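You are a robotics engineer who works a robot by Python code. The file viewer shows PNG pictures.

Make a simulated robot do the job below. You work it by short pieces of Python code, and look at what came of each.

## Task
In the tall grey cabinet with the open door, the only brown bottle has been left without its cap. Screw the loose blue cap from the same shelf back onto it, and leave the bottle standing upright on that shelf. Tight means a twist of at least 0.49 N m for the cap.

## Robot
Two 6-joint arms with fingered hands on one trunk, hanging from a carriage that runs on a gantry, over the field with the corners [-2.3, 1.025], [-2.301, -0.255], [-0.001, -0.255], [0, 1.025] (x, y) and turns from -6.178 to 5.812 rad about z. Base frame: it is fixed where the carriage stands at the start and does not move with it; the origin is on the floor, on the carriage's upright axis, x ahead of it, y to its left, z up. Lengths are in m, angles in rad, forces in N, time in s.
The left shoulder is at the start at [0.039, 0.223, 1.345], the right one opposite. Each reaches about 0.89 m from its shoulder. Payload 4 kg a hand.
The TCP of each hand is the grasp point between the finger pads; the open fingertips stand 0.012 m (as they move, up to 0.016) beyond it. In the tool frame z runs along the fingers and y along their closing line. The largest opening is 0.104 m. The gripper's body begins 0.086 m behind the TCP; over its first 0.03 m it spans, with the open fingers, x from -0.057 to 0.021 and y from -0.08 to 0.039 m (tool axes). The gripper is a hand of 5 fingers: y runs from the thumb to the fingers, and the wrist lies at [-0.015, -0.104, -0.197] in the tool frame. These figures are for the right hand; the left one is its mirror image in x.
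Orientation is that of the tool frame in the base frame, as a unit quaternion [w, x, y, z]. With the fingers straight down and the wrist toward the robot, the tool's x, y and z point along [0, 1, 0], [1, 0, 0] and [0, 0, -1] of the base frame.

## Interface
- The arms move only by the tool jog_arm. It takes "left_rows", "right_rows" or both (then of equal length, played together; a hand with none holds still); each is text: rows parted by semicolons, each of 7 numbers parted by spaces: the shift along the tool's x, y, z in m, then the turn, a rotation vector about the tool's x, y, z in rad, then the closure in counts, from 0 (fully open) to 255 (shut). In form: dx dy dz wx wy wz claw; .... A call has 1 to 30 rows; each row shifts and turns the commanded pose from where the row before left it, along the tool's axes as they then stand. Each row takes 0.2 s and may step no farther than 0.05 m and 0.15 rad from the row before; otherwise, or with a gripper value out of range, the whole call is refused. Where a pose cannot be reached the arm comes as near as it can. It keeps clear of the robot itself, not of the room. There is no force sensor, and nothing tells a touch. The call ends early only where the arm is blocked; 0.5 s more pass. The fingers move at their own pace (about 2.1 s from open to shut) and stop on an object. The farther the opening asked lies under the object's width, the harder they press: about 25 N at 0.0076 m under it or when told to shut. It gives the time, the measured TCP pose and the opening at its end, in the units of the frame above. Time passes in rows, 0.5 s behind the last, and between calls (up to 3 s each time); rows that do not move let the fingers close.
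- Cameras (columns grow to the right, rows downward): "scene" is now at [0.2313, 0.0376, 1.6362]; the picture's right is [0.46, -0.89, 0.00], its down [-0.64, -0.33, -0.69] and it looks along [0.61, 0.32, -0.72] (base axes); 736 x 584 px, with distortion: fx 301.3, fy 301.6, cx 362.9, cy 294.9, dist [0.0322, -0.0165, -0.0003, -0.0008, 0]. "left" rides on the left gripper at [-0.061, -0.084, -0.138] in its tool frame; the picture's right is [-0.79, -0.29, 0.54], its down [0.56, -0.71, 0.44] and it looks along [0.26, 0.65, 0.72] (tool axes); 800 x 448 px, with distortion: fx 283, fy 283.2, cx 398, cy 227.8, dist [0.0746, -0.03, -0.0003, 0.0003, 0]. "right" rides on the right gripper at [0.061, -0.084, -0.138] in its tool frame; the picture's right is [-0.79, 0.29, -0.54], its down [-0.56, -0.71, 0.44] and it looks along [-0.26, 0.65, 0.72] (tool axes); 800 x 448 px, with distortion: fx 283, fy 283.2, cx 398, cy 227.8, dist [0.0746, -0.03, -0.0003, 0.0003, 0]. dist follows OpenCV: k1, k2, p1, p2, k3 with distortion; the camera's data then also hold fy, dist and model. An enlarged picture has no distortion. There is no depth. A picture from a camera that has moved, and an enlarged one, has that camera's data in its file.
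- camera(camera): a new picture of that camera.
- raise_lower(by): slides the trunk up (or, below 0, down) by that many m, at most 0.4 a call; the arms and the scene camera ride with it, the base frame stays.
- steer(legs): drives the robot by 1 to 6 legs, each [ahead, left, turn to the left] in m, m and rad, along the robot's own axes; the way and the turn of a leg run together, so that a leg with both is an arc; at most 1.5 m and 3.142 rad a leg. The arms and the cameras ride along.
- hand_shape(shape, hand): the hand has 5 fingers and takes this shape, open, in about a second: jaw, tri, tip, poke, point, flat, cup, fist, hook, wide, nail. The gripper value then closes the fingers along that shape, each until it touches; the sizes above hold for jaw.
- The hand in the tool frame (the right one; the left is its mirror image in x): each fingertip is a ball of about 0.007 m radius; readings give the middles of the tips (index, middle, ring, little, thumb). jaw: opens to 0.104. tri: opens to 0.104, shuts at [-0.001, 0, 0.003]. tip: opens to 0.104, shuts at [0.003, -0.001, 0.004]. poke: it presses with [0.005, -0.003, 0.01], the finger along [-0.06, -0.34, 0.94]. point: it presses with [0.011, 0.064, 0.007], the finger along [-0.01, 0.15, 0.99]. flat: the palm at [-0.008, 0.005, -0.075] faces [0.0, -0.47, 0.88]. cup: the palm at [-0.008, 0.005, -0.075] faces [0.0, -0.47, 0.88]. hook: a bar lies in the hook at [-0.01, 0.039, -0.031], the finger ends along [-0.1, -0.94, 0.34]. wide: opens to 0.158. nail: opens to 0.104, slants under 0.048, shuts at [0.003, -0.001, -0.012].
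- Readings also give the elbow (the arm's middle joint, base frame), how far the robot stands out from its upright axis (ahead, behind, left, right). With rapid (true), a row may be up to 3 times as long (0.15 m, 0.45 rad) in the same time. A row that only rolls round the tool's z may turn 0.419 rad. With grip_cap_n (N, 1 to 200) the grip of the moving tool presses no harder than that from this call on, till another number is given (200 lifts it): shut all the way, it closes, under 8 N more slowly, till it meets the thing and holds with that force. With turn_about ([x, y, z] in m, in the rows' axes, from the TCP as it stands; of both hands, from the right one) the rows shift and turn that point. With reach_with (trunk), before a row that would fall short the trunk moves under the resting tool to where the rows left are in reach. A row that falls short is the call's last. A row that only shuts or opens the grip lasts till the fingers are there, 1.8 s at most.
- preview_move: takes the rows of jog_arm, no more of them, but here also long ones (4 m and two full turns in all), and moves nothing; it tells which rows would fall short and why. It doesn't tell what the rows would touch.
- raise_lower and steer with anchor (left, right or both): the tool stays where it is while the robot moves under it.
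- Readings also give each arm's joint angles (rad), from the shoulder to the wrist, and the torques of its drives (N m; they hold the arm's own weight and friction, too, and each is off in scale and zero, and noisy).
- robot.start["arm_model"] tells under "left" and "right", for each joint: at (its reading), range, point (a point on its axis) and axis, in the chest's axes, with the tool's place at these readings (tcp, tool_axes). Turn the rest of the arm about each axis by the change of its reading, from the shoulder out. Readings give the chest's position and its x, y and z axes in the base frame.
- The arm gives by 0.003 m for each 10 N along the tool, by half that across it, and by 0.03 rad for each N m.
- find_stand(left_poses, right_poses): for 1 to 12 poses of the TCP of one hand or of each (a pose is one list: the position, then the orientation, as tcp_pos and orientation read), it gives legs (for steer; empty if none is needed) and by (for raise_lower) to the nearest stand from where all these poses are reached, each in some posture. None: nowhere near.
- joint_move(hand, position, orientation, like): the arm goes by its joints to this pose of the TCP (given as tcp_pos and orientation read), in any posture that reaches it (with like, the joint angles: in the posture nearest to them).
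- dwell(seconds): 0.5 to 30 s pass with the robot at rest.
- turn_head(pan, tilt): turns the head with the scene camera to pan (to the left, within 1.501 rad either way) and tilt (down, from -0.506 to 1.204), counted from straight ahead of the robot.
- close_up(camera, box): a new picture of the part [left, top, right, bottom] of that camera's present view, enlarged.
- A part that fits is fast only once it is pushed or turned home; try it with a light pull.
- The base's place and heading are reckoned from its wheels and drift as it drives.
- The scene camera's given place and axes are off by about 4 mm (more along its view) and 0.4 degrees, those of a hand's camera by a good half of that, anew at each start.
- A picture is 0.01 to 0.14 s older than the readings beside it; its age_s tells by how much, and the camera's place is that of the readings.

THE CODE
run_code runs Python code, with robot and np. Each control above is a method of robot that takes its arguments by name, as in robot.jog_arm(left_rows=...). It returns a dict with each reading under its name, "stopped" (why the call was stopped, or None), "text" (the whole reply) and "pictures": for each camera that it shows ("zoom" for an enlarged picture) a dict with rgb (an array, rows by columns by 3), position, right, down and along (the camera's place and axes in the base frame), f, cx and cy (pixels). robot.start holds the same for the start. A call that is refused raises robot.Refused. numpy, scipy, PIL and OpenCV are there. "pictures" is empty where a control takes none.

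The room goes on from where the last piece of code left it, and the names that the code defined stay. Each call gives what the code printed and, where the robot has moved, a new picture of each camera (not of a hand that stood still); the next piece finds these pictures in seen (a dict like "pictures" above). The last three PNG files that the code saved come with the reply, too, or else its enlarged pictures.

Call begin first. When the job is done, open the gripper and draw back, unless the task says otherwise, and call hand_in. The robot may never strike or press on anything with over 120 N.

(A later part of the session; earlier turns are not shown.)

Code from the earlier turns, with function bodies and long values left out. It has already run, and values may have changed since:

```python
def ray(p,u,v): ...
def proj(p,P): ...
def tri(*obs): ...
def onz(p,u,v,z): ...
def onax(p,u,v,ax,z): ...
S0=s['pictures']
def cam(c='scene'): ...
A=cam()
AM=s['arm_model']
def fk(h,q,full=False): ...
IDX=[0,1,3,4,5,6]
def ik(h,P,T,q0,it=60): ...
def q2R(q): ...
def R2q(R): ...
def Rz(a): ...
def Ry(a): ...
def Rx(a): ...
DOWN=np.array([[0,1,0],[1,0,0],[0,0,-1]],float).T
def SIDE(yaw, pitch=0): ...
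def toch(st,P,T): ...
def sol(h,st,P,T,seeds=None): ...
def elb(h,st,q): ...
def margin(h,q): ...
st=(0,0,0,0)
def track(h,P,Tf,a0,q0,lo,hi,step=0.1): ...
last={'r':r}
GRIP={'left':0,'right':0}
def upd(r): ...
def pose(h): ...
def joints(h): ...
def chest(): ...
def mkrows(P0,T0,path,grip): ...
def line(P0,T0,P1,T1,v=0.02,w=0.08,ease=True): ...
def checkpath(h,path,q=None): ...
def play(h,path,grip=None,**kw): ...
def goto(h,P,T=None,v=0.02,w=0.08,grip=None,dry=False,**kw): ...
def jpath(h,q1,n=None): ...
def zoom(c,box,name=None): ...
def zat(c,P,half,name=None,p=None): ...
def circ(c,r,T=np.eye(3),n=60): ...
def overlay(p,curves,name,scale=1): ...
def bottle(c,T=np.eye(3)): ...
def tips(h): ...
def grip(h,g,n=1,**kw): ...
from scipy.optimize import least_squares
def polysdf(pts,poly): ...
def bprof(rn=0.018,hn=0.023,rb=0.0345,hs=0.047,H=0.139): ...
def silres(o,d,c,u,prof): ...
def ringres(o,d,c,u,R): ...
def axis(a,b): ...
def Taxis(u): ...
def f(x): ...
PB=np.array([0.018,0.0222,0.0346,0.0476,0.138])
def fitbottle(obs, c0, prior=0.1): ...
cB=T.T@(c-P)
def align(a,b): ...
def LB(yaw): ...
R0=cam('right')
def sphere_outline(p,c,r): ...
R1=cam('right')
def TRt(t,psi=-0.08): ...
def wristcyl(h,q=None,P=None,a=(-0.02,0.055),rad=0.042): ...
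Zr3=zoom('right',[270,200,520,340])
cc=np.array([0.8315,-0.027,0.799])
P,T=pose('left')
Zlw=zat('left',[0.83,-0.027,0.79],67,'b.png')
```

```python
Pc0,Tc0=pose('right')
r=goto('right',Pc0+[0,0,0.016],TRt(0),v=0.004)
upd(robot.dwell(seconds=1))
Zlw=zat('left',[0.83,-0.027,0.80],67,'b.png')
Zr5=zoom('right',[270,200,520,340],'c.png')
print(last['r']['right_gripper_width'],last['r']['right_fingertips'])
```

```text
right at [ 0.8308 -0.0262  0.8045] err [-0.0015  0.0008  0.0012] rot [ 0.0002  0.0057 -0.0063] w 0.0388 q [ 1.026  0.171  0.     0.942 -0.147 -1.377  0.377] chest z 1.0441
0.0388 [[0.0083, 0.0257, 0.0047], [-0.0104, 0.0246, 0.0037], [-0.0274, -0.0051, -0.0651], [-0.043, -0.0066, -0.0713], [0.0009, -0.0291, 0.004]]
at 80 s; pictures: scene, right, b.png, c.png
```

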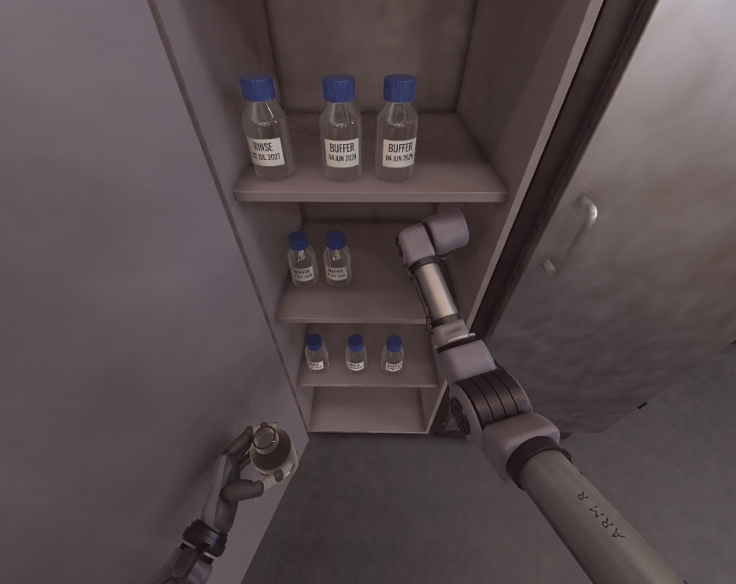

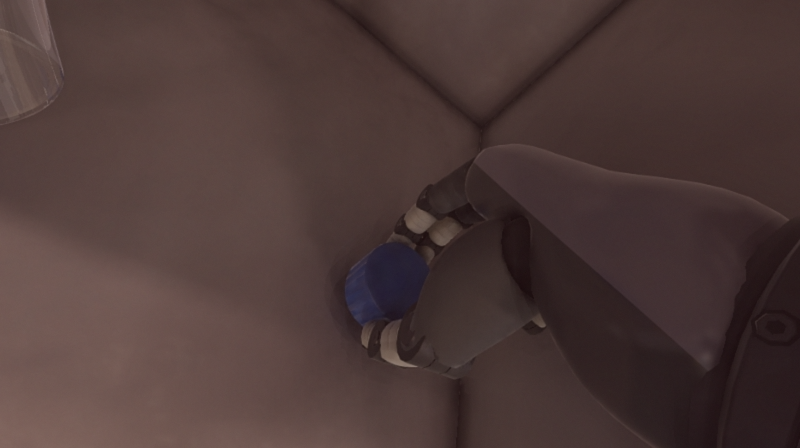

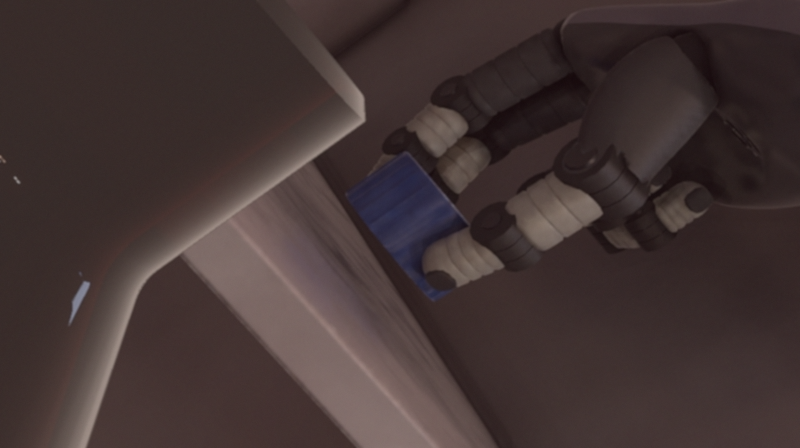

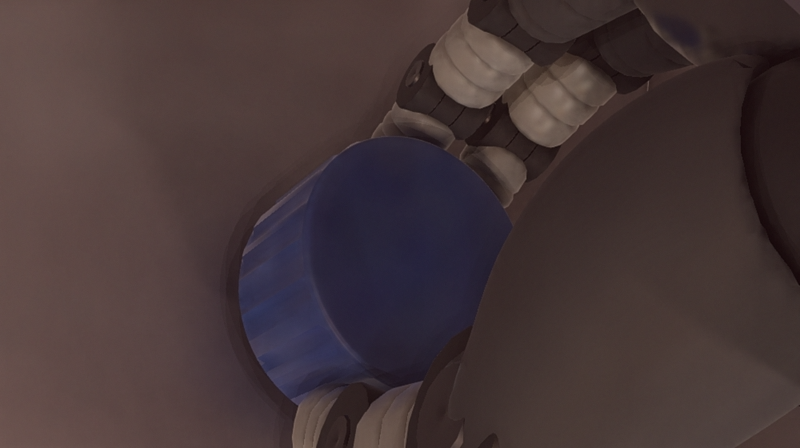

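```python
r=goto('right',[0.62,-0.022,0.803],TRt(0),v=0.012)
r=goto('right',[0.57,-0.02,0.76],TRt(0,0.3),v=0.012,w=0.05)
for dz in(-0.30,-0.34,-0.38):
  for x in(0.50,0.53,0.56):
    for y in(-0.18,-0.16,-0.14):
        qs=sol('right',st,[x,y,dz],Rz(0.9)@DOWN,[[0.3,0,0,1.4,0.5,-1.3,-0.5]])
        a=track('right',[x,y,dz],lambda a:Rz(a)@DOWN,0.9,qs[0],-2,3.2) if qs else None
        best=None
        for yaw in np.arange(-2.3,-1.4,0.05):
            T=LB(yaw);P=np.array([x,y,dz-0.005])-T@cB
            q,e=ik('left',P,T,[0.3,0,0,1.4,1.3,-1,0])
            if e<1e-3:
                m=min(margin('left',q),q[3]-0.5)
                if best is None or m>best[0]: best=(round(m,2),round(yaw,2),q.round(2))
        print(dz,x,y,a,best)
```

```text
right at [ 0.62   -0.0247  0.8034] err [ 0.     -0.0027  0.0004] rot [-0.0014  0.0015  0.0022] w 0.0385 q [ 0.524  0.017  0.     1.962 -0.293 -1.89   0.321] chest z 1.0441
right at [ 0.5692 -0.018   0.7614] err [-0.0008  0.002   0.0014] rot [0.0024 0.0032 0.001 ] w 0.0385 q [ 0.309  0.084  0.     2.175  0.005 -1.841  0.133] chest z 1.0441
-0.3 0.5 -0.18 [0.1 0.9] (np.float64(0.07), np.float64(-2.3), array([ 0.73, -0.34,  0.  ,  0.62,  1.3 , -1.37, -0.27]))
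-0.3 0.5 -0.16 [0.3 0.9] (np.float64(0.09), np.float64(-2.3), array([ 0.67, -0.31,  0.  ,  0.73,  1.3 , -1.41, -0.21]))
-0.3 0.5 -0.14 [0.5 0.9] (np.float64(0.12), np.float64(-2.3), array([ 0.63, -0.28,  0.  ,  0.81,  1.3 , -1.45, -0.18]))
-0.3 0.53 -0.18 [0.  1.1] (np.float64(0.07), np.float64(-2.15), array([ 0.7 , -0.33,  0.  ,  0.68,  1.32, -1.24, -0.24]))
-0.3 0.53 -0.16 [0.2 1. ] (np.float64(0.11), np.float64(-2.2), array([ 0.74, -0.29,  0.  ,  0.61,  1.35, -1.3 , -0.27]))
-0.3 0.53 -0.14 [0.4 1. ] (np.float64(0.14), np.float64(-2.2), array([ 0.69, -0.27,  0.  ,  0.72,  1.34, -1.35, -0.22]))
-0.3 0.56 -0.18 [-0.2  1.2] (np.float64(0.07), np.float64(-2.0), array([ 0.68, -0.33,  0.  ,  0.71,  1.33, -1.1 , -0.23]))
-0.3 0.56 -0.16 [0.1 1.2] (np.float64(0.11), np.float64(-2.05), array([ 0.72, -0.29,  0.  ,  0.66,  1.37, -1.17, -0.25]))
-0.3 0.56 -0.14 [0.3 1.2] (np.float64(0.14), np.float64(-2.05), array([ 0.68, -0.26,  0.  ,  0.75,  1.36, -1.2 , -0.2 ]))
-0.34 0.5 -0.18 [0.1 1.2] (np.float64(0.08), np.float64(-2.15), array([ 0.63, -0.33,  0.  ,  0.65,  1.33, -1.23, -0.33]))
-0.34 0.5 -0.16 [0.3 1.2] (np.float64(0.1), np.float64(-2.15), array([ 0.58, -0.3 ,  0.  ,  0.75,  1.32, -1.27, -0.28]))
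-0.34 0.5 -0.14 [0.5 1.2] (np.float64(0.14), np.float64(-2.2), array([ 0.62, -0.27,  0.  ,  0.7 ,  1.35, -1.34, -0.3 ]))
-0.34 0.53 -0.18 [-0.1  1.3] (np.float64(0.08), np.float64(-2.0), array([ 0.61, -0.32,  0.  ,  0.68,  1.36, -1.1 , -0.32]))
-0.34 0.53 -0.16 [0.1 1.3] (np.float64(0.12), np.float64(-2.05), array([ 0.65, -0.29,  0.  ,  0.64,  1.39, -1.17, -0.34]))
-0.34 0.53 -0.14 [0.3 1.3] (np.float64(0.14), np.float64(-2.05), array([ 0.6 , -0.26,  0.  ,  0.73,  1.38, -1.2 , -0.29]))
-0.34 0.56 -0.18 [-0.2  1.4] (np.float64(0.07), np.float64(-1.85), array([ 0.61, -0.33,  0.  ,  0.68,  1.41, -0.95, -0.34]))
-0.34 0.56 -0.16 [0.  1.4] (np.float64(0.11), np.float64(-1.9), array([ 0.64, -0.29,  0.  ,  0.65,  1.43, -1.02, -0.34]))
-0.34 0.56 -0.14 [0.2 1.4] (np.float64(0.14), np.float64(-1.9), array([ 0.6 , -0.26,  0.  ,  0.75,  1.41, -1.06, -0.29]))
-0.38 0.5 -0.18 [0.  1.4] (np.float64(0.08), np.float64(-1.95), array([ 0.51, -0.33,  0.  ,  0.72,  1.39, -1.06, -0.41]))
-0.38 0.5 -0.16 [0.2 1.4] (np.float64(0.11), np.float64(-2.0), array([ 0.53, -0.29,  0.  ,  0.69,  1.4 , -1.13, -0.41]))
-0.38 0.5 -0.14 [0.4 1.4] (np.float64(0.15), np.float64(-2.05), array([ 0.57, -0.25,  0.  ,  0.65,  1.42, -1.19, -0.42]))
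-0.38 0.53 -0.18 [-0.1  1.5] (np.float64(0.07), np.float64(-1.8), array([ 0.51, -0.33,  0.  ,  0.7 ,  1.46, -0.91, -0.44]))
-0.38 0.53 -0.16 [0.1 1.5] (np.float64(0.11), np.float64(-1.85), array([ 0.53, -0.29,  0.  ,  0.7 ,  1.46, -0.98, -0.43]))
-0.38 0.53 -0.14 [0.3 1.5] (np.float64(0.15), np.float64(-1.9), array([ 0.56, -0.25,  0.  ,  0.66,  1.47, -1.06, -0.43]))
-0.38 0.56 -0.18 [-0.3  1.6] (np.float64(0.07), np.float64(-1.65), array([ 0.54, -0.33,  0.  ,  0.64,  1.57, -0.76, -0.53]))
-0.38 0.56 -0.16 [-0.1  1.6] (np.float64(0.11), np.float64(-1.7), array([ 0.55, -0.29,  0.  ,  0.66,  1.55, -0.84, -0.49]))
-0.38 0.56 -0.14 [0.1 1.7] (np.float64(0.14), np.float64(-1.75), array([ 0.57, -0.25,  0.  ,  0.64,  1.55, -0.91, -0.47]))
at 87 s; pictures: scene, right
```

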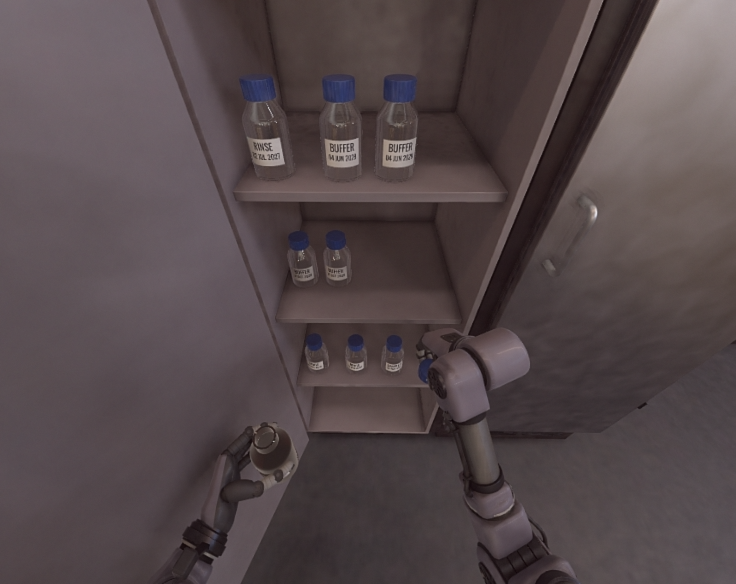

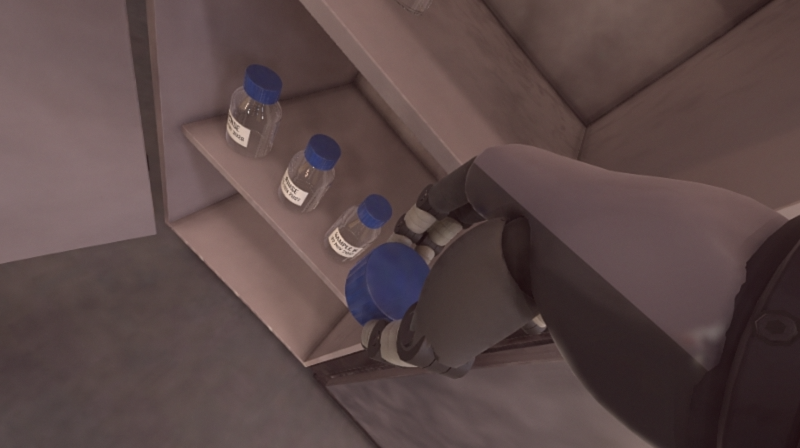

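```python
C,R=chest();hd=np.arctan2(R[1,0],R[0,0]);print(hd)
M=C+R@np.array([0.55,-0.145,-0.375]);print(M)
TLw=LB(hd-1.8);PLw=M-TLw@cB
r=goto('left',PLw,TLw,v=0.012,w=0.04)
def RD(psi): return Rz(hd+psi)@DOWN
r=goto('right',M+[0,0,0.055],RD(1.1),v=0.012,w=0.06,dry=True)
r=goto('right',M+[0,0,0.055],RD(1.1),v=0.012,w=0.06)
r=upd(robot.turn_head(pan=-0.35,tilt=1.05))
```

```text
0.4283986332476428
[0.5586 0.145  0.669 ]
left at [0.4161 0.2727 0.7598] err [-0.1506  0.1372  0.1568] rot [-0.0055 -0.0014  0.3847] w 0.0522 q [-0.133 -0.199  0.     2.152  0.97  -0.99   0.49 ] chest z 1.0441
check (array([ 0.5401, -0.0945,  0.    ,  1.7573,  0.5054, -1.9126, -0.798 ]), np.float64(0.094), np.float64(0.0), np.float64(0.05))
right at [0.5592 0.1436 0.723 ] err [ 0.0006 -0.0014 -0.001 ] rot [ 0.      0.     -0.0016] w 0.0369 q [ 0.532 -0.091  0.     1.765  0.506 -1.913 -0.798] chest z 1.0441
at 94 s; pictures: scene, right
```

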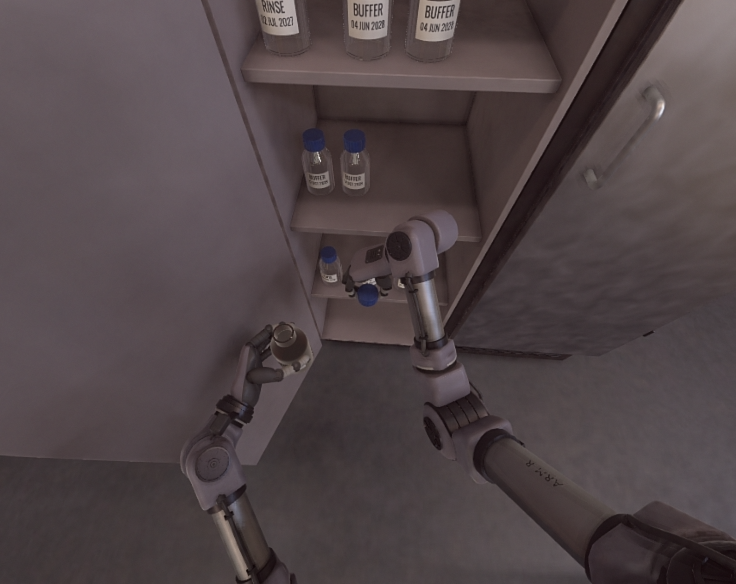

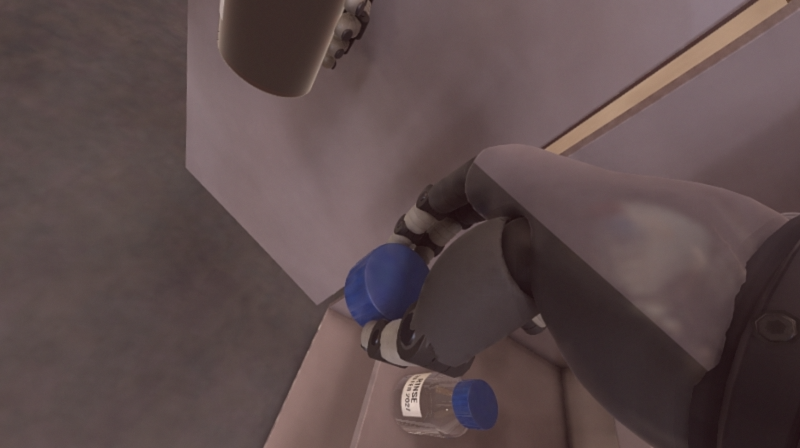

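```python
P0,T0=pose('left');path=line(P0,T0,PLw,TLw,0.012,0.04);rows=mkrows(P0,T0,path,255)
print(len(rows),rows[:2],checkpath('left',path))
pv=robot.preview_move(left_rows=';'.join(rows));print(pv['text'])
print(last['r']['text'])
```

```text
25 ['0.00202 0.00065 0.00302 0.00550 -0.00010 0.00050 255', '0.00410 0.00135 0.00612 0.01116 -0.00021 0.00101 255'] (array([ 0.5242, -0.2732,  0.    ,  0.7541,  1.4542, -0.9563, -0.3736]), np.float64(0.113), np.float64(0.0), np.float64(0.11))
left hand would fall short: row 1, 2, 3, 4, 5, 6, 7, 8, 9, 10, 11, 12, 13, 14, 15, 16, 17, 18, 19, 20, 21, 22, 23 (row 1: the arm would meet the robot's body; short by 0.003 m and 0.0 rad; another posture of the arm reaches the last pose; with reach_with the robot looks for a place from which the rows are in reach)
left fingertips at the last pose, as now bent (base frame): [[0.6, 0.137, 0.612], [0.6, 0.139, 0.593], [0.601, 0.145, 0.574], [0.603, 0.159, 0.554], [0.53, 0.125, 0.601]]
time: 94.1
left_tcp_pos: [0.4158, 0.2726, 0.7594]
left_orientation: [0.601, 0.359, 0.643, -0.31]
left_gripper_width: 0.0522
left_shape: jaw
left_fingertips: [[-0.0092, 0.0336, 0.0045], [0.0098, 0.0346, 0.0039], [0.0293, 0.0346, -0.0001], [0.0511, 0.0387, -0.0108], [0.0007, -0.0374, 0.0029]]
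left_joint angles: [-0.133, -0.199, 0.0, 2.152, 0.972, -0.988, 0.489]
left_joint torques: [7.3, -4.48, 0.43, 8.67, 0.95, 0.93, -0.02]
left_elbow: [-0.042, 0.2008, 0.7043]
right_tcp_pos: [0.5591, 0.1435, 0.723]
right_orientation: [-0.001, 0.022, 1.0, 0.0]
right_gripper_width: 0.0373
right_shape: tri
right_fingertips: [[0.0083, 0.0257, 0.0047], [-0.0102, 0.0243, 0.0036], [-0.0274, -0.0051, -0.0651], [-0.043, -0.0066, -0.0713], [-0.0001, -0.0297, 0.0034]]
right_joint angles: [0.531, -0.091, 0.0, 1.765, 0.508, -1.913, -0.796]
right_joint torques: [18.98, -2.85, 1.47, 8.2, 0.04, 0.85, -0.01]
right_elbow: [0.2974, -0.0238, 0.765]
trunk travel left (down, up): [-0.218, 0.582]
robot x, y, heading: [-0.0018, 0.0512, 0.424]
stands out: [0.614, 0.094, 0.288, 0.299]
chest position: [-0.0019, 0.0485, 1.0441]
chest axes: [[0.9096, 0.4154, -0.0001], [-0.4154, 0.9096, 0.0], [0.0001, 0.0001, 1.0]]
head pan, tilt: [-0.353, 1.051]
at 94 s; pictures: scene
```

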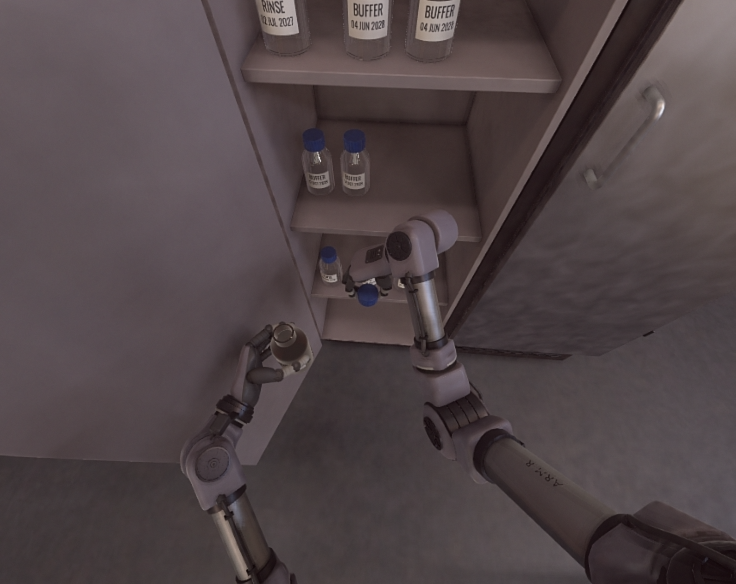

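```python
def prev(h,path):
    P0,T0=pose(h);rows=mkrows(P0,T0,path,GRIP[h])
    t=robot.preview_move(**{h+'_rows':';'.join(rows[:30])})['text'];return t.split('\n')[0]
P0,T0=pose('left')
W1=np.array([0.435,0.28,0.74]);W2=np.array([0.47,0.27,0.60])
path=line(P0,T0,W1,TLw,0.03,0.08,False)+line(W1,TLw,W2,TLw,0.03,0.08,False)+line(W2,TLw,PLw,TLw,0.03,0.08,False)
print(len(path),checkpath('left',path),prev('left',path))
q=joints('left')
for P,T in path:
    q,e=ik('left',R.T@(P-C),R.T@T,q);pts=fk('left',q,True)[2]@R.T+C;print(q.round(2),pts[5],'door gap',round(0.35+0.51*(0.686-pts[5][0])-pts[5][1],3))
```

```text
16 (array([ 0.5242, -0.2732,  0.    ,  0.7541,  1.4542, -0.9563, -0.3736]), np.float64(0.128), np.float64(0.0), np.float64(0.17)) left hand would fall short: row 15, 16 (row 15: the arm would meet the robot's body; short by 0.005 m and 0.0 rad; another posture of the arm reaches the last pose; with reach_with the robot looks for a place from which the rows are in reach)
[-0.08 -0.13  0.    2.1   1.06 -1.01  0.49] [0.2324 0.3965 0.7541] door gap 0.185
[-0.03 -0.07  0.    2.04  1.15 -1.05  0.47] [0.2462 0.412  0.7504] door gap 0.162
[ 0.02 -0.03  0.    1.97  1.24 -1.09  0.44] [0.2611 0.4267 0.7467] door gap 0.14
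[ 0.08  0.01  0.    1.9   1.31 -1.14  0.4 ] [0.2769 0.4405 0.7431] door gap 0.118
[ 0.14  0.03  0.    1.82  1.38 -1.2   0.36] [0.2937 0.4534 0.7394] door gap 0.097
[ 0.15  0.02  0.    1.72  1.41 -1.19  0.26] [0.3007 0.4514 0.7114] door gap 0.095
[ 0.17  0.01  0.    1.61  1.44 -1.17  0.17] [0.3077 0.4494 0.6834] door gap 0.094
[ 0.2   0.    0.    1.49  1.47 -1.16  0.06] [0.3147 0.4474 0.6554] door gap 0.092
[ 0.23 -0.    0.    1.35  1.51 -1.15 -0.05] [0.3217 0.4454 0.6274] door gap 0.09
[ 0.29 -0.    0.    1.18  1.56 -1.15 -0.17] [0.3287 0.4434 0.5994] door gap 0.089
[ 0.31 -0.06  0.    1.15  1.51 -1.13 -0.18] [0.3448 0.4209 0.5999] door gap 0.103
[ 0.34 -0.11  0.    1.11  1.47 -1.1  -0.2 ] [0.3609 0.3985 0.6004] door gap 0.117
[ 0.37 -0.16  0.    1.05  1.44 -1.07 -0.22] [0.377  0.3761 0.6009] door gap 0.132
[ 0.41 -0.2   0.    0.98  1.43 -1.04 -0.26] [0.3931 0.3537 0.6014] door gap 0.146
[ 0.46 -0.24  0.    0.88  1.43 -1.   -0.3 ] [0.4092 0.3312 0.602 ] door gap 0.16
[ 0.52 -0.27  0.    0.75  1.45 -0.96 -0.37] [0.4253 0.3088 0.6025] door gap 0.174
at 94 s; pictures: scene
```

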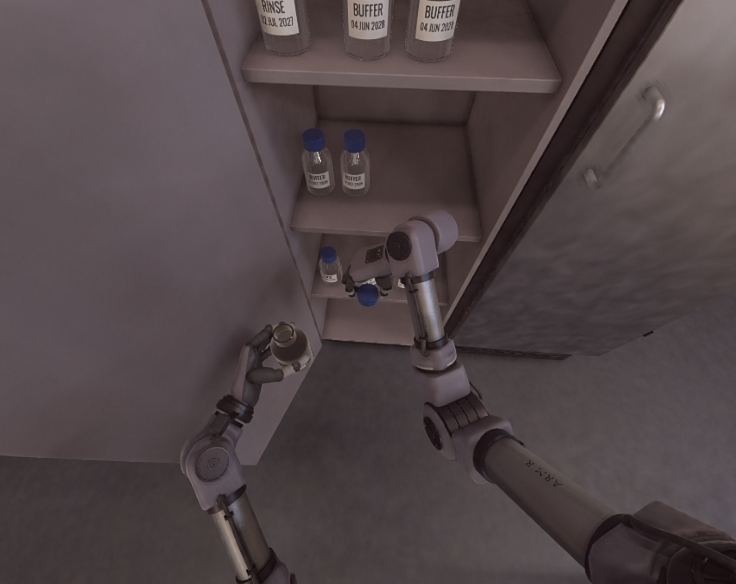

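```python
def prevq(h,qs):
    C,R=chest();path=[]
    for q in qs:
        p,t=fk(h,q);path.append((C+R@p,R@t))
    return prev(h,path)
for q1 in(0.3,0.5,0.7,0.9):
    qs=[[0.1,0,0,1.9,1.3,-1.1,0.4],[q1,0,0,1.9,1.3,-1.1,0.4]]+[[q1,q2,0,1.9,1.3,-0.5,0.4] for q2 in np.arange(-0.14,-0.39,-0.02)]
    print('L',q1,prevq('left',qs)[:150])
for q1 in(0.3,0.5,0.7):
    qs=[[0.4,0.1,0,1.7,0.3,-1.8,-0.3],[q1,0.1,0,1.3,0.2,-1.5,0]]+[[q1,q2,0,1.3,0.2,-1.5,0] for q2 in np.arange(-0.14,-0.39,-0.02)]
    print('R',q1,prevq('right',qs)[:150])
```

```text
L 0.3 left hand would fall short: row 6, 7, 8, 9, 10, 11, 12, 13, 14, 15 (row 6: the arm would meet the robot's body; short by 0.004 m and 0.017 rad; the la
L 0.5 left hand would fall short: row 10, 11, 12, 13, 14, 15 (row 10: the arm would meet the robot's body; short by 0.008 m and 0.035 rad; the last pose is 
L 0.7 left hand would fall short: row 13, 14, 15 (row 13: the arm would meet the robot's body; short by 0.005 m and 0.017 rad; the last pose is in reach wit
L 0.9 every row is in reach
R 0.3 right hand would fall short: row 7, 8, 9, 10, 11, 12, 13, 14, 15 (row 7: the arm would meet the robot's body; short by 0.015 m and 0.017 rad; another 
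R 0.5 right hand would fall short: row 10, 11, 12, 13, 14, 15 (row 10: the arm would meet the robot's body; short by 0.012 m and 0.017 rad; another posture 
R 0.7 right hand would fall short: row 13, 14, 15 (row 13: the arm would meet the robot's body; short by 0.006 m and 0.017 rad; another posture of the arm r
at 94 s; pictures: scene
```

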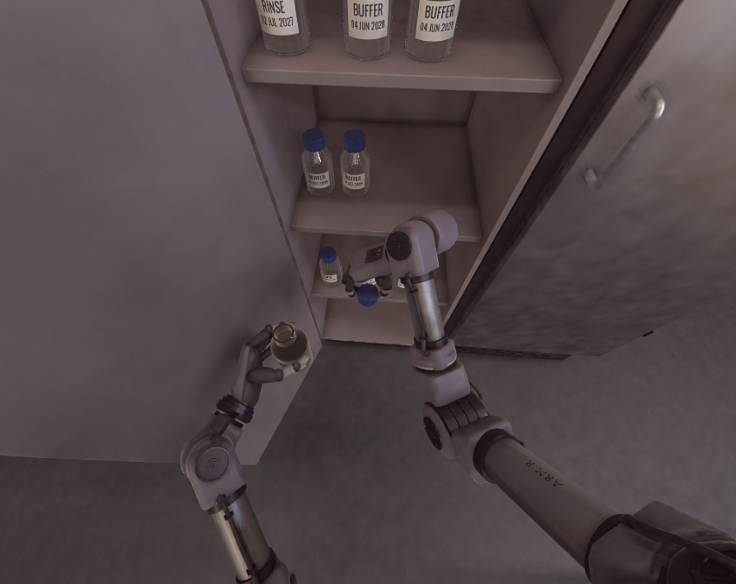

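```python
def margin(h,q):
    rg=np.array(AM[h]['range']);m=np.minimum(q-rg[:,0],rg[:,1]-q)[IDX].min()
    return min(m,q[1]-min(-0.17,-0.07-0.34*q[0]))
for dz in(-0.28,-0.32,-0.36):
  for x in(0.55,0.58,0.61):
    for y in(-0.15,-0.13,-0.11):
        qs=sol('right',st,[x,y,dz],Rz(1.0)@DOWN,[[0.3,0,0,1.4,0.5,-1.3,-0.5]])
        a=track('right',[x,y,dz],lambda a:Rz(a)@DOWN,1.0,qs[0],-2,3.2,0.05) if qs else None
        best=None
        for yaw in np.arange(-2.3,-1.3,0.05):
            T=LB(yaw);P=np.array([x,y,dz-0.005])-T@cB
            q,e=ik('left',P,T,[0.3,0,0,1.4,1.3,-1,0])
            if e<1e-3:
                m=min(margin('left',q),q[3]-0.5)
                if best is None or m>best[0]: best=(float(round(m,2)),float(round(yaw,2)),q.round(2))
        print(dz,x,y,a,best)
```

```text
-0.28 0.55 -0.15 [0.6 1. ] (0.04, -2.2, array([ 0.82, -0.27,  0.  ,  0.54,  1.38, -1.31, -0.26]))
-0.28 0.55 -0.13 [0.8 1. ] (0.08, -2.2, array([ 0.76, -0.25,  0.  ,  0.66,  1.37, -1.35, -0.2 ]))
-0.28 0.55 -0.11 [1. 1.] (0.1, -2.2, array([ 0.73, -0.22,  0.  ,  0.74,  1.37, -1.39, -0.17]))
-0.28 0.58 -0.15 [0.5 1.3] (0.07, -2.05, array([ 0.79, -0.27,  0.  ,  0.6 ,  1.39, -1.18, -0.23]))
-0.28 0.58 -0.13 [0.6 1.3] (0.08, -2.05, array([ 0.74, -0.24,  0.  ,  0.7 ,  1.38, -1.21, -0.18]))
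-0.28 0.58 -0.11 [0.8 1.3] (0.1, -2.1, array([ 0.8 , -0.2 ,  0.  ,  0.6 ,  1.42, -1.28, -0.23]))
-0.28 0.61 -0.15 [0.3 1.5] (0.06, -1.9, array([ 0.78, -0.27,  0.  ,  0.62,  1.41, -1.03, -0.23]))
-0.28 0.61 -0.13 [0.5 1.5] (0.07, -1.9, array([ 0.74, -0.25,  0.  ,  0.71,  1.39, -1.06, -0.17]))
-0.28 0.61 -0.11 [0.6 1.5] (0.13, -1.95, array([ 0.79, -0.2 ,  0.  ,  0.63,  1.44, -1.13, -0.22]))
-0.32 0.55 -0.15 [0.6 1.3] (0.04, -2.05, array([ 0.7 , -0.27,  0.  ,  0.63,  1.39, -1.18, -0.3 ]))
-0.32 0.55 -0.13 [0.8 1.3] (0.05, -2.05, array([ 0.65, -0.24,  0.  ,  0.72,  1.39, -1.21, -0.25]))
-0.32 0.55 -0.11 [1.  1.3] (0.11, -2.1, array([ 0.71, -0.2 ,  0.  ,  0.64,  1.42, -1.28, -0.29]))
-0.32 0.58 -0.15 [0.5 1.5] (0.03, -1.9, array([ 0.69, -0.27,  0.  ,  0.65,  1.42, -1.03, -0.3 ]))
-0.32 0.58 -0.13 [0.7 1.5] (0.07, -1.95, array([ 0.74, -0.23,  0.  ,  0.57,  1.46, -1.1 , -0.33]))
-0.32 0.58 -0.11 [0.8 1.5] (0.1, -1.95, array([ 0.69, -0.2 ,  0.  ,  0.67,  1.45, -1.14, -0.28]))
-0.32 0.61 -0.15 [0.4 1.7] (0.03, -1.75, array([ 0.7 , -0.28,  0.  ,  0.62,  1.48, -0.88, -0.33]))
-0.32 0.61 -0.13 [0.5 1.8] (0.06, -1.8, array([ 0.74, -0.23,  0.  ,  0.56,  1.51, -0.95, -0.35]))
-0.32 0.61 -0.11 [0.7 1.8] (0.1, -1.8, array([ 0.69, -0.21,  0.  ,  0.66,  1.48, -0.99, -0.29]))
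-0.36 0.55 -0.15 [0.7 1.5] (0.03, -1.9, array([ 0.64, -0.26,  0.  ,  0.59,  1.48, -1.03, -0.42]))
-0.36 0.55 -0.13 [0.8 1.6] (0.03, -1.9, array([ 0.59, -0.24,  0.  ,  0.69,  1.46, -1.07, -0.36]))
-0.36 0.55 -0.11 [1.  1.6] (0.09, -1.95, array([ 0.64, -0.2 ,  0.  ,  0.62,  1.49, -1.14, -0.39]))
-0.36 0.58 -0.15 [0.5 1.7] (0.03, -1.75, array([ 0.66, -0.27,  0.  ,  0.55,  1.57, -0.89, -0.48]))
-0.36 0.58 -0.13 [0.7 1.7] (0.03, -1.75, array([ 0.6 , -0.24,  0.  ,  0.67,  1.51, -0.92, -0.39]))
-0.36 0.58 -0.11 [0.9 1.8] (0.08, -1.8, array([ 0.64, -0.2 ,  0.  ,  0.62,  1.54, -0.99, -0.41]))
-0.36 0.61 -0.15 [0.4 2.2] (-0.0, -1.55, array([ 0.62, -0.29,  0.  ,  0.6 ,  1.64, -0.69, -0.52]))
-0.36 0.61 -0.13 [0.5 2.2] (0.04, -1.6, array([ 0.64, -0.25,  0.  ,  0.6 ,  1.62, -0.77, -0.48]))
-0.36 0.61 -0.11 [0.7 2.2] (0.06, -1.65, array([ 0.67, -0.21,  0.  ,  0.56,  1.63, -0.84, -0.48]))
at 94 s; pictures: none, as the robot has not moved
```

```python
def safe(h,path,**kw):
    c=checkpath(h,path);pv=prev(h,path if len(path)<=30 else path[::-2][::-1] if len(path)<=60 else path[::-4][::-1])
    if c[2]>0.002 or 'every row' not in pv: print('NOT RUN',c,pv);return None
    r=play(h,path,**kw)
    for l in r['text'].split('\n'):
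        if 'short' in l or 'block' in l: print(l)
    return r
def go(h,P,T=None,v=0.012,w=0.05,**kw):
    P0,T0=pose(h);T=T0 if T is None else T
    return safe(h,line(P0,T0,P,T,v,w),**kw)
r=upd(robot.steer(legs=[[-0.091,0.0415,0]]));print(r['stopped'],r['robot x, y, heading'])
C,R=chest();hd=np.arctan2(R[1,0],R[0,0])
M=C+R@np.array([0.61,-0.135,-0.33]);print(M)
TLw=LB(hd-1.78);PLw=M-TLw@cB
r=go('right',M+[0,0,0.06],RD(1.1))
if r:
    P0,T0=pose('left')
    W1=P0+[0.03,0.0,-0.02];W2=P0+[0.09,0.0,0];W2[2]=PLw[2]
    r=go('left',W1,LB(hd-1.7),w=0.04)
    if r: r=go('left',W2,TLw,w=0.04)
    if r: r=go('left',PLw,TLw,v=0.01)
```

```text
None [-0.101, 0.0492, 0.432]
[0.5118 0.181  0.7146]
right at [0.5105 0.1817 0.7734] err [-0.0013  0.0007 -0.0012] rot [ 0.      0.002  -0.0016] w 0.0373 q [ 0.763 -0.103  0.     1.517  0.497 -1.887 -0.785] chest z 1.0447
left at [0.3457 0.2723 0.7369] err [-0.0018 -0.0015 -0.0021] rot [ 0.0006  0.004  -0.0016] w 0.0518 q [ 0.089 -0.045  0.     1.871  1.26  -1.133  0.38 ] chest z 1.0447
STOPPED stopped in row 11 (left hand): the arm was blocked; the commanded pose is now the measured one
left at [0.3917 0.2606 0.6657] err [-0.0158 -0.0132  0.0171] rot [0.0014 0.005  0.0159] w 0.0519 q [ 0.246 -0.072  0.     1.452  1.377 -1.122  0.089] chest z 1.0447
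stopped in row 11 (left hand): the arm was blocked; the commanded pose is now the measured one
left at [0.5224 0.1716 0.6507] err [0.0023 0.     0.0021] rot [-0.003  -0.      0.0045] w 0.0518 q [ 0.801 -0.236  0.     0.422  1.59  -0.923 -0.454] chest z 1.0467
at 109 s; pictures: scene, right, left
```

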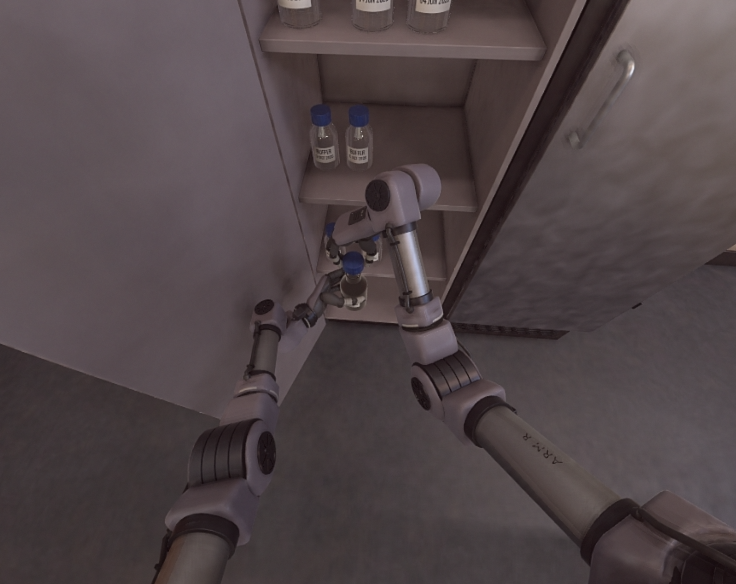

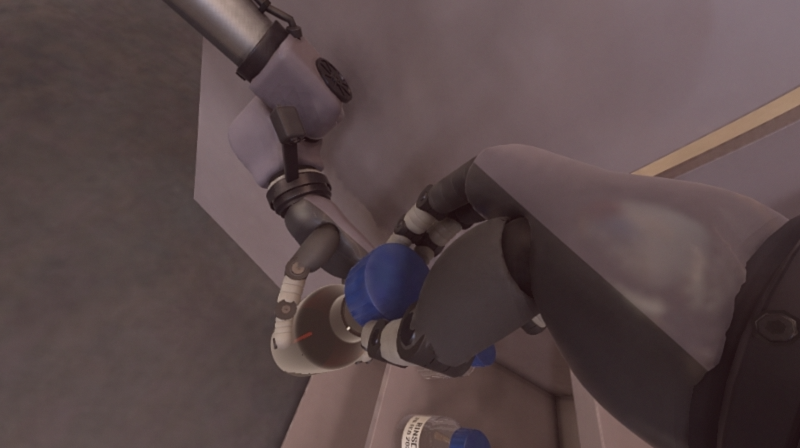

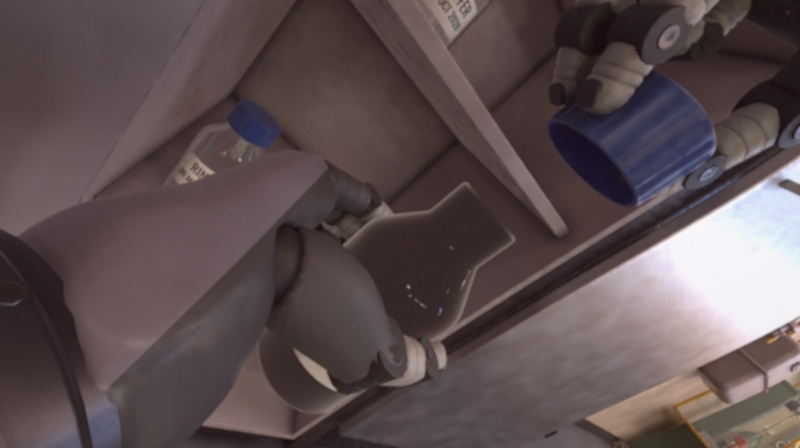

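```python
Sn=seen['scene'];Rn=seen['right']
def plane(p,a,b):
    o,d1=ray(p,*a);o,d2=ray(p,*b);n=np.cross(d1,d2);n/=np.linalg.norm(n);return o,n
print('hinge bottom corner',tri((R0,198,213),(A,433,503),(R1,72,285)))
for z in(0.1,0.13,0.16):
    print(z,'before',onz(R0,0,226,z),onz(R0,198,213,z),'| A',onz(A,380,510,z),onz(A,433,503,z),'| now',onz(Rn,194,198,z),onz(Rn,270,280,z))
for nm,p,a,b in(('A',A,(150,0),(300,472)),('S0',S0['scene'],(0,372),(205,492)),('now',Sn,(0,344),(215,418)),('nowR',Rn,(203,40),(194,198))):
    o,d=ray(p,*a);o,d2=ray(p,*b);print(nm,o,d[:2]/np.linalg.norm(d[:2]),d2[:2]/np.linalg.norm(d2[:2]))
q=np.array([0.246,-0.072,0,1.452,1.377,-1.122,0.089]);pts=fk('left',q,True)[2]@R.T+C;print('wrist when blocked',pts[5],'elbow',pts[3])
pts=fk('left',joints('left'),True)[2]@R.T+chest()[0];print('wrist now',pts[5],'elbow',pts[3])
print(last['r']['text'])
```

```text
hinge bottom corner (array([0.6373, 0.3115, 0.1741]), array([0.0068, 0.0065, 0.0015]))
0.1 before [0.3874 0.4388 0.1   ] [0.6518 0.3428 0.1   ] | A [0.4485 0.4055 0.1   ] [0.6666 0.3234 0.1   ] | now [0.194  0.5102 0.1   ] [0.466  0.4049 0.1   ]
0.13 before [0.3896 0.4213 0.13  ] [0.6431 0.3292 0.13  ] | A [0.4436 0.3991 0.13  ] [0.6575 0.3186 0.13  ] | now [0.2034 0.4951 0.13  ] [0.4653 0.3937 0.13  ]
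0.16 before [0.3918 0.4037 0.16  ] [0.6345 0.3156 0.16  ] | A [0.4388 0.3927 0.16  ] [0.6484 0.3138 0.16  ] | now [0.2127 0.4799 0.16  ] [0.4646 0.3824 0.16  ]
A [0.1984 0.0766 1.6454] [0.0054 1.    ] [-0.0153  0.9999]
S0 [0.2313 0.0376 1.6362] [-0.0773  0.997 ] [-0.0712  0.9975]
now [0.113  0.122  1.3199] [0.2144 0.9768] [0.2145 0.9767]
nowR [0.4465 0.1013 0.9102] [-0.5279  0.8493] [-0.5254  0.8509]
wrist when blocked [0.2459 0.4289 0.6668] elbow [-0.0423  0.2942  0.7189]
wrist now [0.3765 0.3408 0.6497] elbow [0.1155 0.3052 0.8356]
time: 108.8
left_tcp_pos: [0.5224, 0.1716, 0.6507]
left_orientation: [0.535, 0.469, 0.569, -0.412]
left_gripper_width: 0.0518
left_shape: jaw
left_fingertips: [[-0.0092, 0.0336, 0.0045], [0.0098, 0.0346, 0.0039], [0.0286, 0.0352, -0.0002], [0.0511, 0.0387, -0.0108], [0.0007, -0.0374, 0.0029]]
left_joint angles: [0.801, -0.236, 0.0, 0.422, 1.59, -0.923, -0.454]
left_joint torques: [18.84, -6.39, 0.37, 7.25, 1.52, -0.72, -0.02]
left_elbow: [0.1141, 0.3053, 0.8335]
right_tcp_pos: [0.5096, 0.182, 0.7729]
right_orientation: [0.0, 0.022, 1.0, 0.001]
right_gripper_width: 0.037
right_shape: tri
right_fingertips: [[0.0083, 0.0257, 0.0047], [-0.0096, 0.025, 0.0039], [-0.0274, -0.0051, -0.0651], [-0.043, -0.0066, -0.0713], [0.0, -0.0284, 0.0037]]
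right_joint angles: [0.759, -0.103, 0.0, 1.517, 0.496, -1.883, -0.789]
right_joint torques: [21.16, -2.66, 1.66, 8.08, 0.06, 0.89, -0.03]
right_elbow: [0.2505, 0.0042, 0.8209]
left joints allow a turn about the tool's z of: [0.0, 0.0]
trunk travel left (down, up): [-0.218, 0.582]
robot x, y, heading: [-0.1012, 0.0492, 0.432]
stands out: [0.689, 0.094, 0.29, 0.287]
chest position: [-0.0994, 0.0504, 1.0467]
chest axes: [[0.9096, 0.4155, 0.0003], [-0.4155, 0.9096, 0.0002], [-0.0002, -0.0003, 1.0]]
head pan, tilt: [-0.353, 1.051]
at 109 s; pictures: none, as the robot has not moved
```

```python
dA=np.array([0.197,0.504]);dB=np.array([0.655,0.335]);dn=np.array([-(dB-dA)[1],(dB-dA)[0]]);dn/=-np.linalg.norm(dn)
def doorgap(P):
    p=np.array(P)[:2];t=np.clip((p-dA)@(dB-dA)/((dB-dA)@(dB-dA)),0,1.1);v=p-(dA+t*(dB-dA));return np.linalg.norm(v)*(1 if v@dn>0 or t==0 else -1)
def leftgap(path):
    C,R=chest();q=joints('left');g=9
    for P,T in path:
        q,e=ik('left',R.T@(P-C),R.T@T,q);pts=fk('left',q,True)[2]@R.T+C
        g=min(g,doorgap(pts[5])-0.06,doorgap(pts[3])-0.07,doorgap(P+T@[0,0.075,-0.06]))
    return g
def go(h,P,T=None,v=0.012,w=0.05,**kw):
    P0,T0=pose(h);T=T0 if T is None else T;path=line(P0,T0,P,T,v,w)
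    if h=='left':
        g=leftgap(path);print('door gap',round(g,3))
        if g<0.02: print('NOT RUN');return None
    r=safe(h,path,**kw)
    if r and r['stopped']: raise RuntimeError(r['stopped'])
    return r
M=M+np.array([-0.008,-0.003,0.008]);PLw=M-TLw@cB
r=go('left',PLw,TLw,v=0.004)
r=go('right',M+[0,0,0.035],RD(1.1),v=0.005)
upd(robot.dwell(seconds=1))
def snap(tag=''):
    d=dict(PL=pose('left'),PR=pose('right'))
    d['l']=zoom('left',[400,90,700,300],'a.png')
    d['s']=zat('scene',M-[0,0,0.03],62,'b.png')
    d['r']=zoom('right',[230,210,500,400],'c.png')
    return d
K1=snap()
```

```text
door gap 0.031
left at [0.513  0.1682 0.6551] err [ 0.0009 -0.0004 -0.0015] rot [-0.002  -0.0073 -0.01  ] w 0.0517 q [ 0.981 -0.218  0.     0.059  1.766 -0.969 -0.689] chest z 1.0453
right at [0.5042 0.1779 0.7583] err [ 0.0004 -0.0001  0.0007] rot [ 0.      0.002  -0.0016] w 0.037 q [ 0.723 -0.105  0.     1.541  0.492 -1.874 -0.798] chest z 1.0453
at 114 s; pictures: scene, right, left, a.png, b.png, c.png
```

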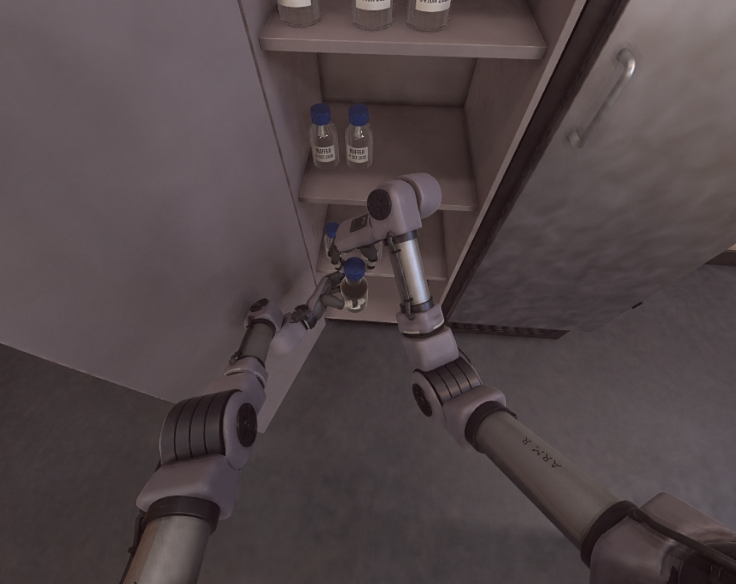

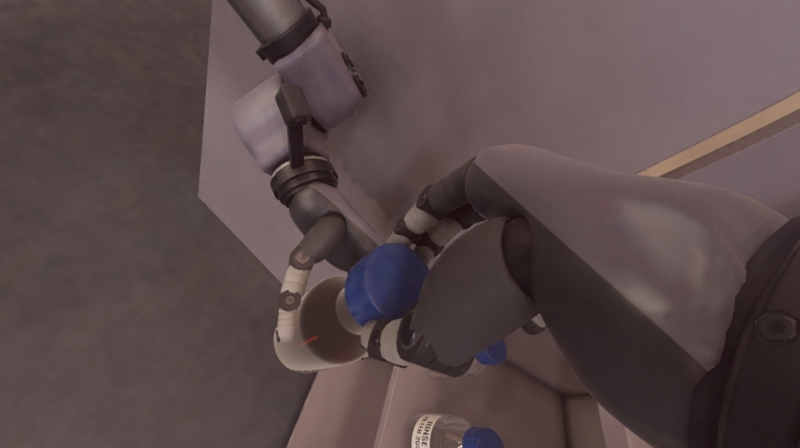

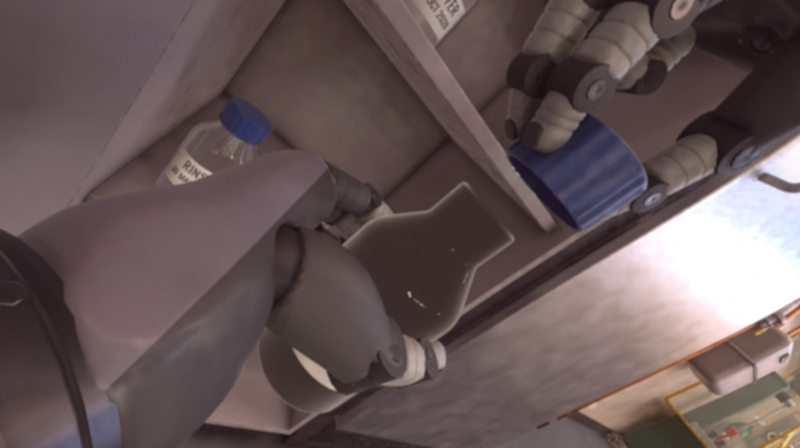

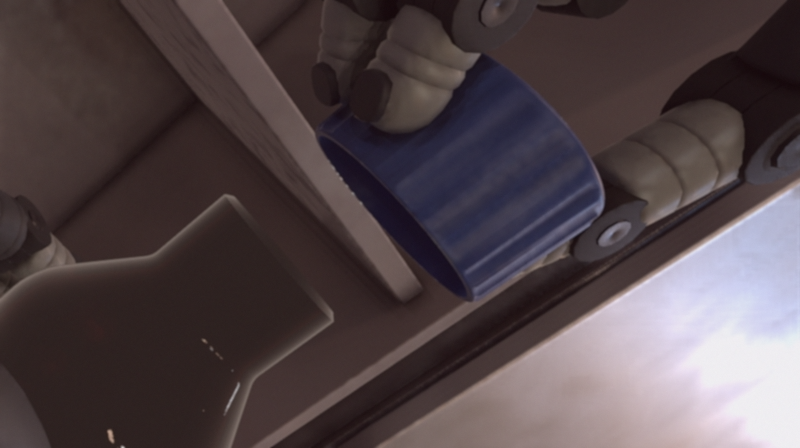

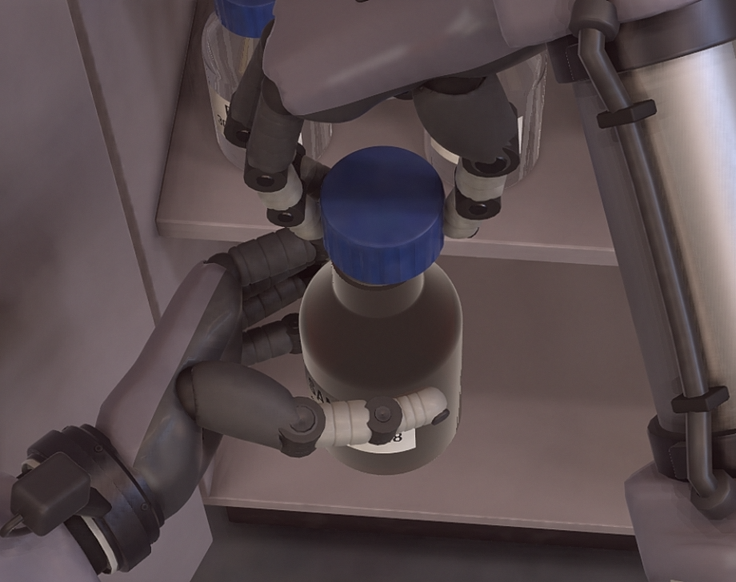

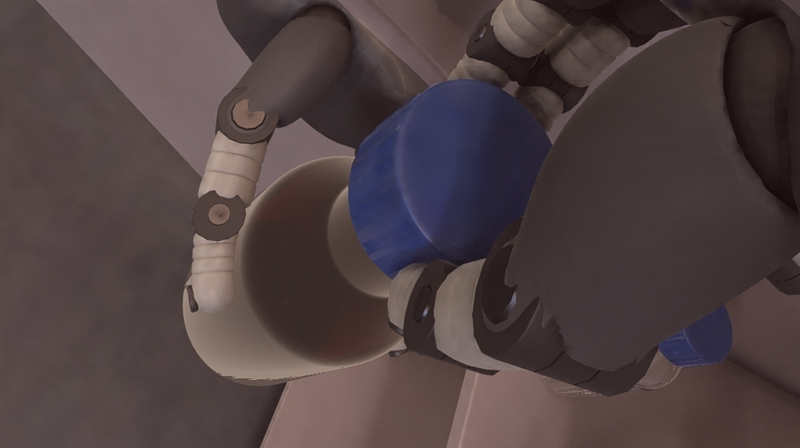

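```python
def cprof(R,H,k=0.0008): return np.array([[-1,0],[R-k,0],[R,k],[R,H],[-1,H]])
def jointfit(obs,cb0,cc0,dims=None,verbose=True):
    # obs: (pic, dict(bs,br(h,pts),cs,ct,cb), offprior_w)
    pr=bprof(*PB);RR=[({k:[ray(p,*a) for a in v] for k,v in d.items()},w) for p,d,w in obs]
    def f(x):
        cb=x[:3];ub=axis(*x[3:5]);cc=x[5:8];uc=axis(*x[8:10]);Rc,Hc=x[10:12];cp=cprof(Rc,Hc);out=[];k=12
        for d,w in RR:
            off=x[k:k+3];k+=3;out+=list(off*w)
            for o,dd in d.get('bs',[]): out.append(silres(o+off,dd,cb,ub,pr))
            for o,dd in d.get('bn',[]): out.append(0.6*ringres(o+off,dd,cb-ub*PB[1],ub,PB[0]))
            for o,dd in d.get('cs',[]): out.append(silres(o+off,dd,cc,uc,cp))
            for o,dd in d.get('ct',[]): out.append(ringres(o+off,dd,cc-0.0003*uc,uc,Rc-0.0003))
            for o,dd in d.get('cb',[]): out.append(ringres(o+off,dd,cc-uc*Hc,uc,Rc))
        if dims is not None: out+=[10*(Rc-dims[0]),10*(Hc-dims[1])]
        return np.array(out)*1000
    x0=np.r_[cb0,0,0,cc0,0,0,0.0235,0.026,np.zeros(3*len(obs))]
    res=least_squares(f,x0,x_scale=np.r_[[0.001]*3,0.01,0.01,[0.001]*3,0.01,0.01,[0.001]*(2+3*len(obs))],loss='soft_l1',f_scale=0.4)
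    x=res.x;cb=x[:3];ub=axis(*x[3:5]);cc=x[5:8];uc=axis(*x[8:10])
    print('mouth',cb,'axis',ub,'| cap top',cc,'axis',uc,'R,H',x[10:12],'offs',x[12:].round(4),'rms',np.sqrt(np.mean(res.fun**2)).round(2))
    print('cap bottom rel mouth',cc-uc*x[11]-cb)
    if verbose: print(res.fun.round(1))
    return cb,ub,cc,uc,x
oL=dict(bs=[(228,195),(195,222),(157,254),(100,260),(60,268),(20,290),(333,320),(292,349),(252,380),(240,420),(282,252)],
 cs=[(317,135),(340,108),(490,57),(540,95),(580,143),(602,185),(605,205),(570,237),(520,272),(474,301),(430,275),(390,240),(350,190),(330,160)],cb=[(350,155),(400,203),(440,250),(465,283)])
oS=dict(ct=[(320,197),(340,160),(383,146),(425,160),(444,197),(425,233),(383,247),(340,234)],cs=[(323,240),(340,272),(383,286),(420,275),(443,240)],
 bs=[(299,325),(310,283),(302,360),(463,320),(452,283),(462,380),(458,425),(430,461),(385,475),(345,463)],bn=[(332,283),(345,307),(377,319),(410,307),(423,283)])
oR=dict(cs=[(349,195),(356,152),(400,112),(435,85),(470,79),(510,92),(545,130),(358,235),(385,275)],ct=[(396,160),(410,110),(405,200),(440,252)],
 bs=[(183,315),(195,355),(235,382),(300,378),(370,363),(340,156),(300,166),(260,194)],bn=[(328,230),(335,200),(340,270),(380,297)])
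cb,ub,cc,uc,x=jointfit([(K1['l'],oL,0.15),(K1['s'],oS,0.06),(K1['r'],oR,0.15)],M,M+[0,0,0.044])
PR,TRr=K1['PR'];print('cap top in right tool',TRr.T@(cc-PR),TRr.T@uc)
PL,TLl=K1['PL'];print('mouth in left tool',TLl.T@(cb-PL),TLl.T@ub)
for i,(k,n) in enumerate((('l','a'),('s','b'),('r','c'))):
    off=x[12+3*i:15+3*i]
    overlay(K1[k],bottle(cb-off,Taxis(ub))+[circ(cc-off,x[10],Taxis(uc)),circ(cc-off-uc*x[11],x[10],Taxis(uc))],n+'.png')
```

```text
mouth [0.5064 0.1797 0.7223] axis [-0.0091  0.0094  0.9999] | cap top [0.5007 0.1753 0.7696] axis [-0.0077 -0.0012  1.    ] R,H [0.0236 0.0261] offs [ 0.0014  0.0002  0.0008  0.001   0.0055 -0.0001 -0.0017 -0.0015 -0.0013] rms 0.36
cap bottom rel mouth [-0.0055 -0.0043  0.0212]
[ 0.2  0.   0.1 -0.   0.1  0.1  0.5 -0.3 -1.4 -0.2 -0.2 -0.3  0.1 -0.3 -0.4  0.1 -0.1  0.  -0.   0.1  0.3 -0.   0.2 -0.  -0.4  0.3 -0.1 -0.4 -0.4 -0.1 -0.1
  0.2  0.1  0.3 -0.   0.1 -0.1  1.   0.9  0.3  0.7  0.1 -0.3 -0.3 -0.6  0.5  0.1  0.2  0.3  0.5  0.2  0.6  0.3  0.1 -0.3  0.2  0.  -0.  -0.1  0.1  0.1 -0.2
 -0.1 -0.2 -0.2 -0.2  0.   0.5 -0.8 -0.8  0.5  0.3  0.1  0.6 -0.1  0.3 -0.1  0.4 -0.3  0.2 -0.5 -0.3 -0.2  0.2 -0.1 -0.3  0.1  0.1 -0.4 -0.   0.3]
cap top in right tool [ 0.0033 -0.0027 -0.0113] [ 0.0097 -0.0016 -1.    ]
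mouth in left tool [-0.0662 -0.0013 -0.0184] [-0.9946  0.0333 -0.0982]
at 114 s; pictures: a.png, b.png, c.png
```

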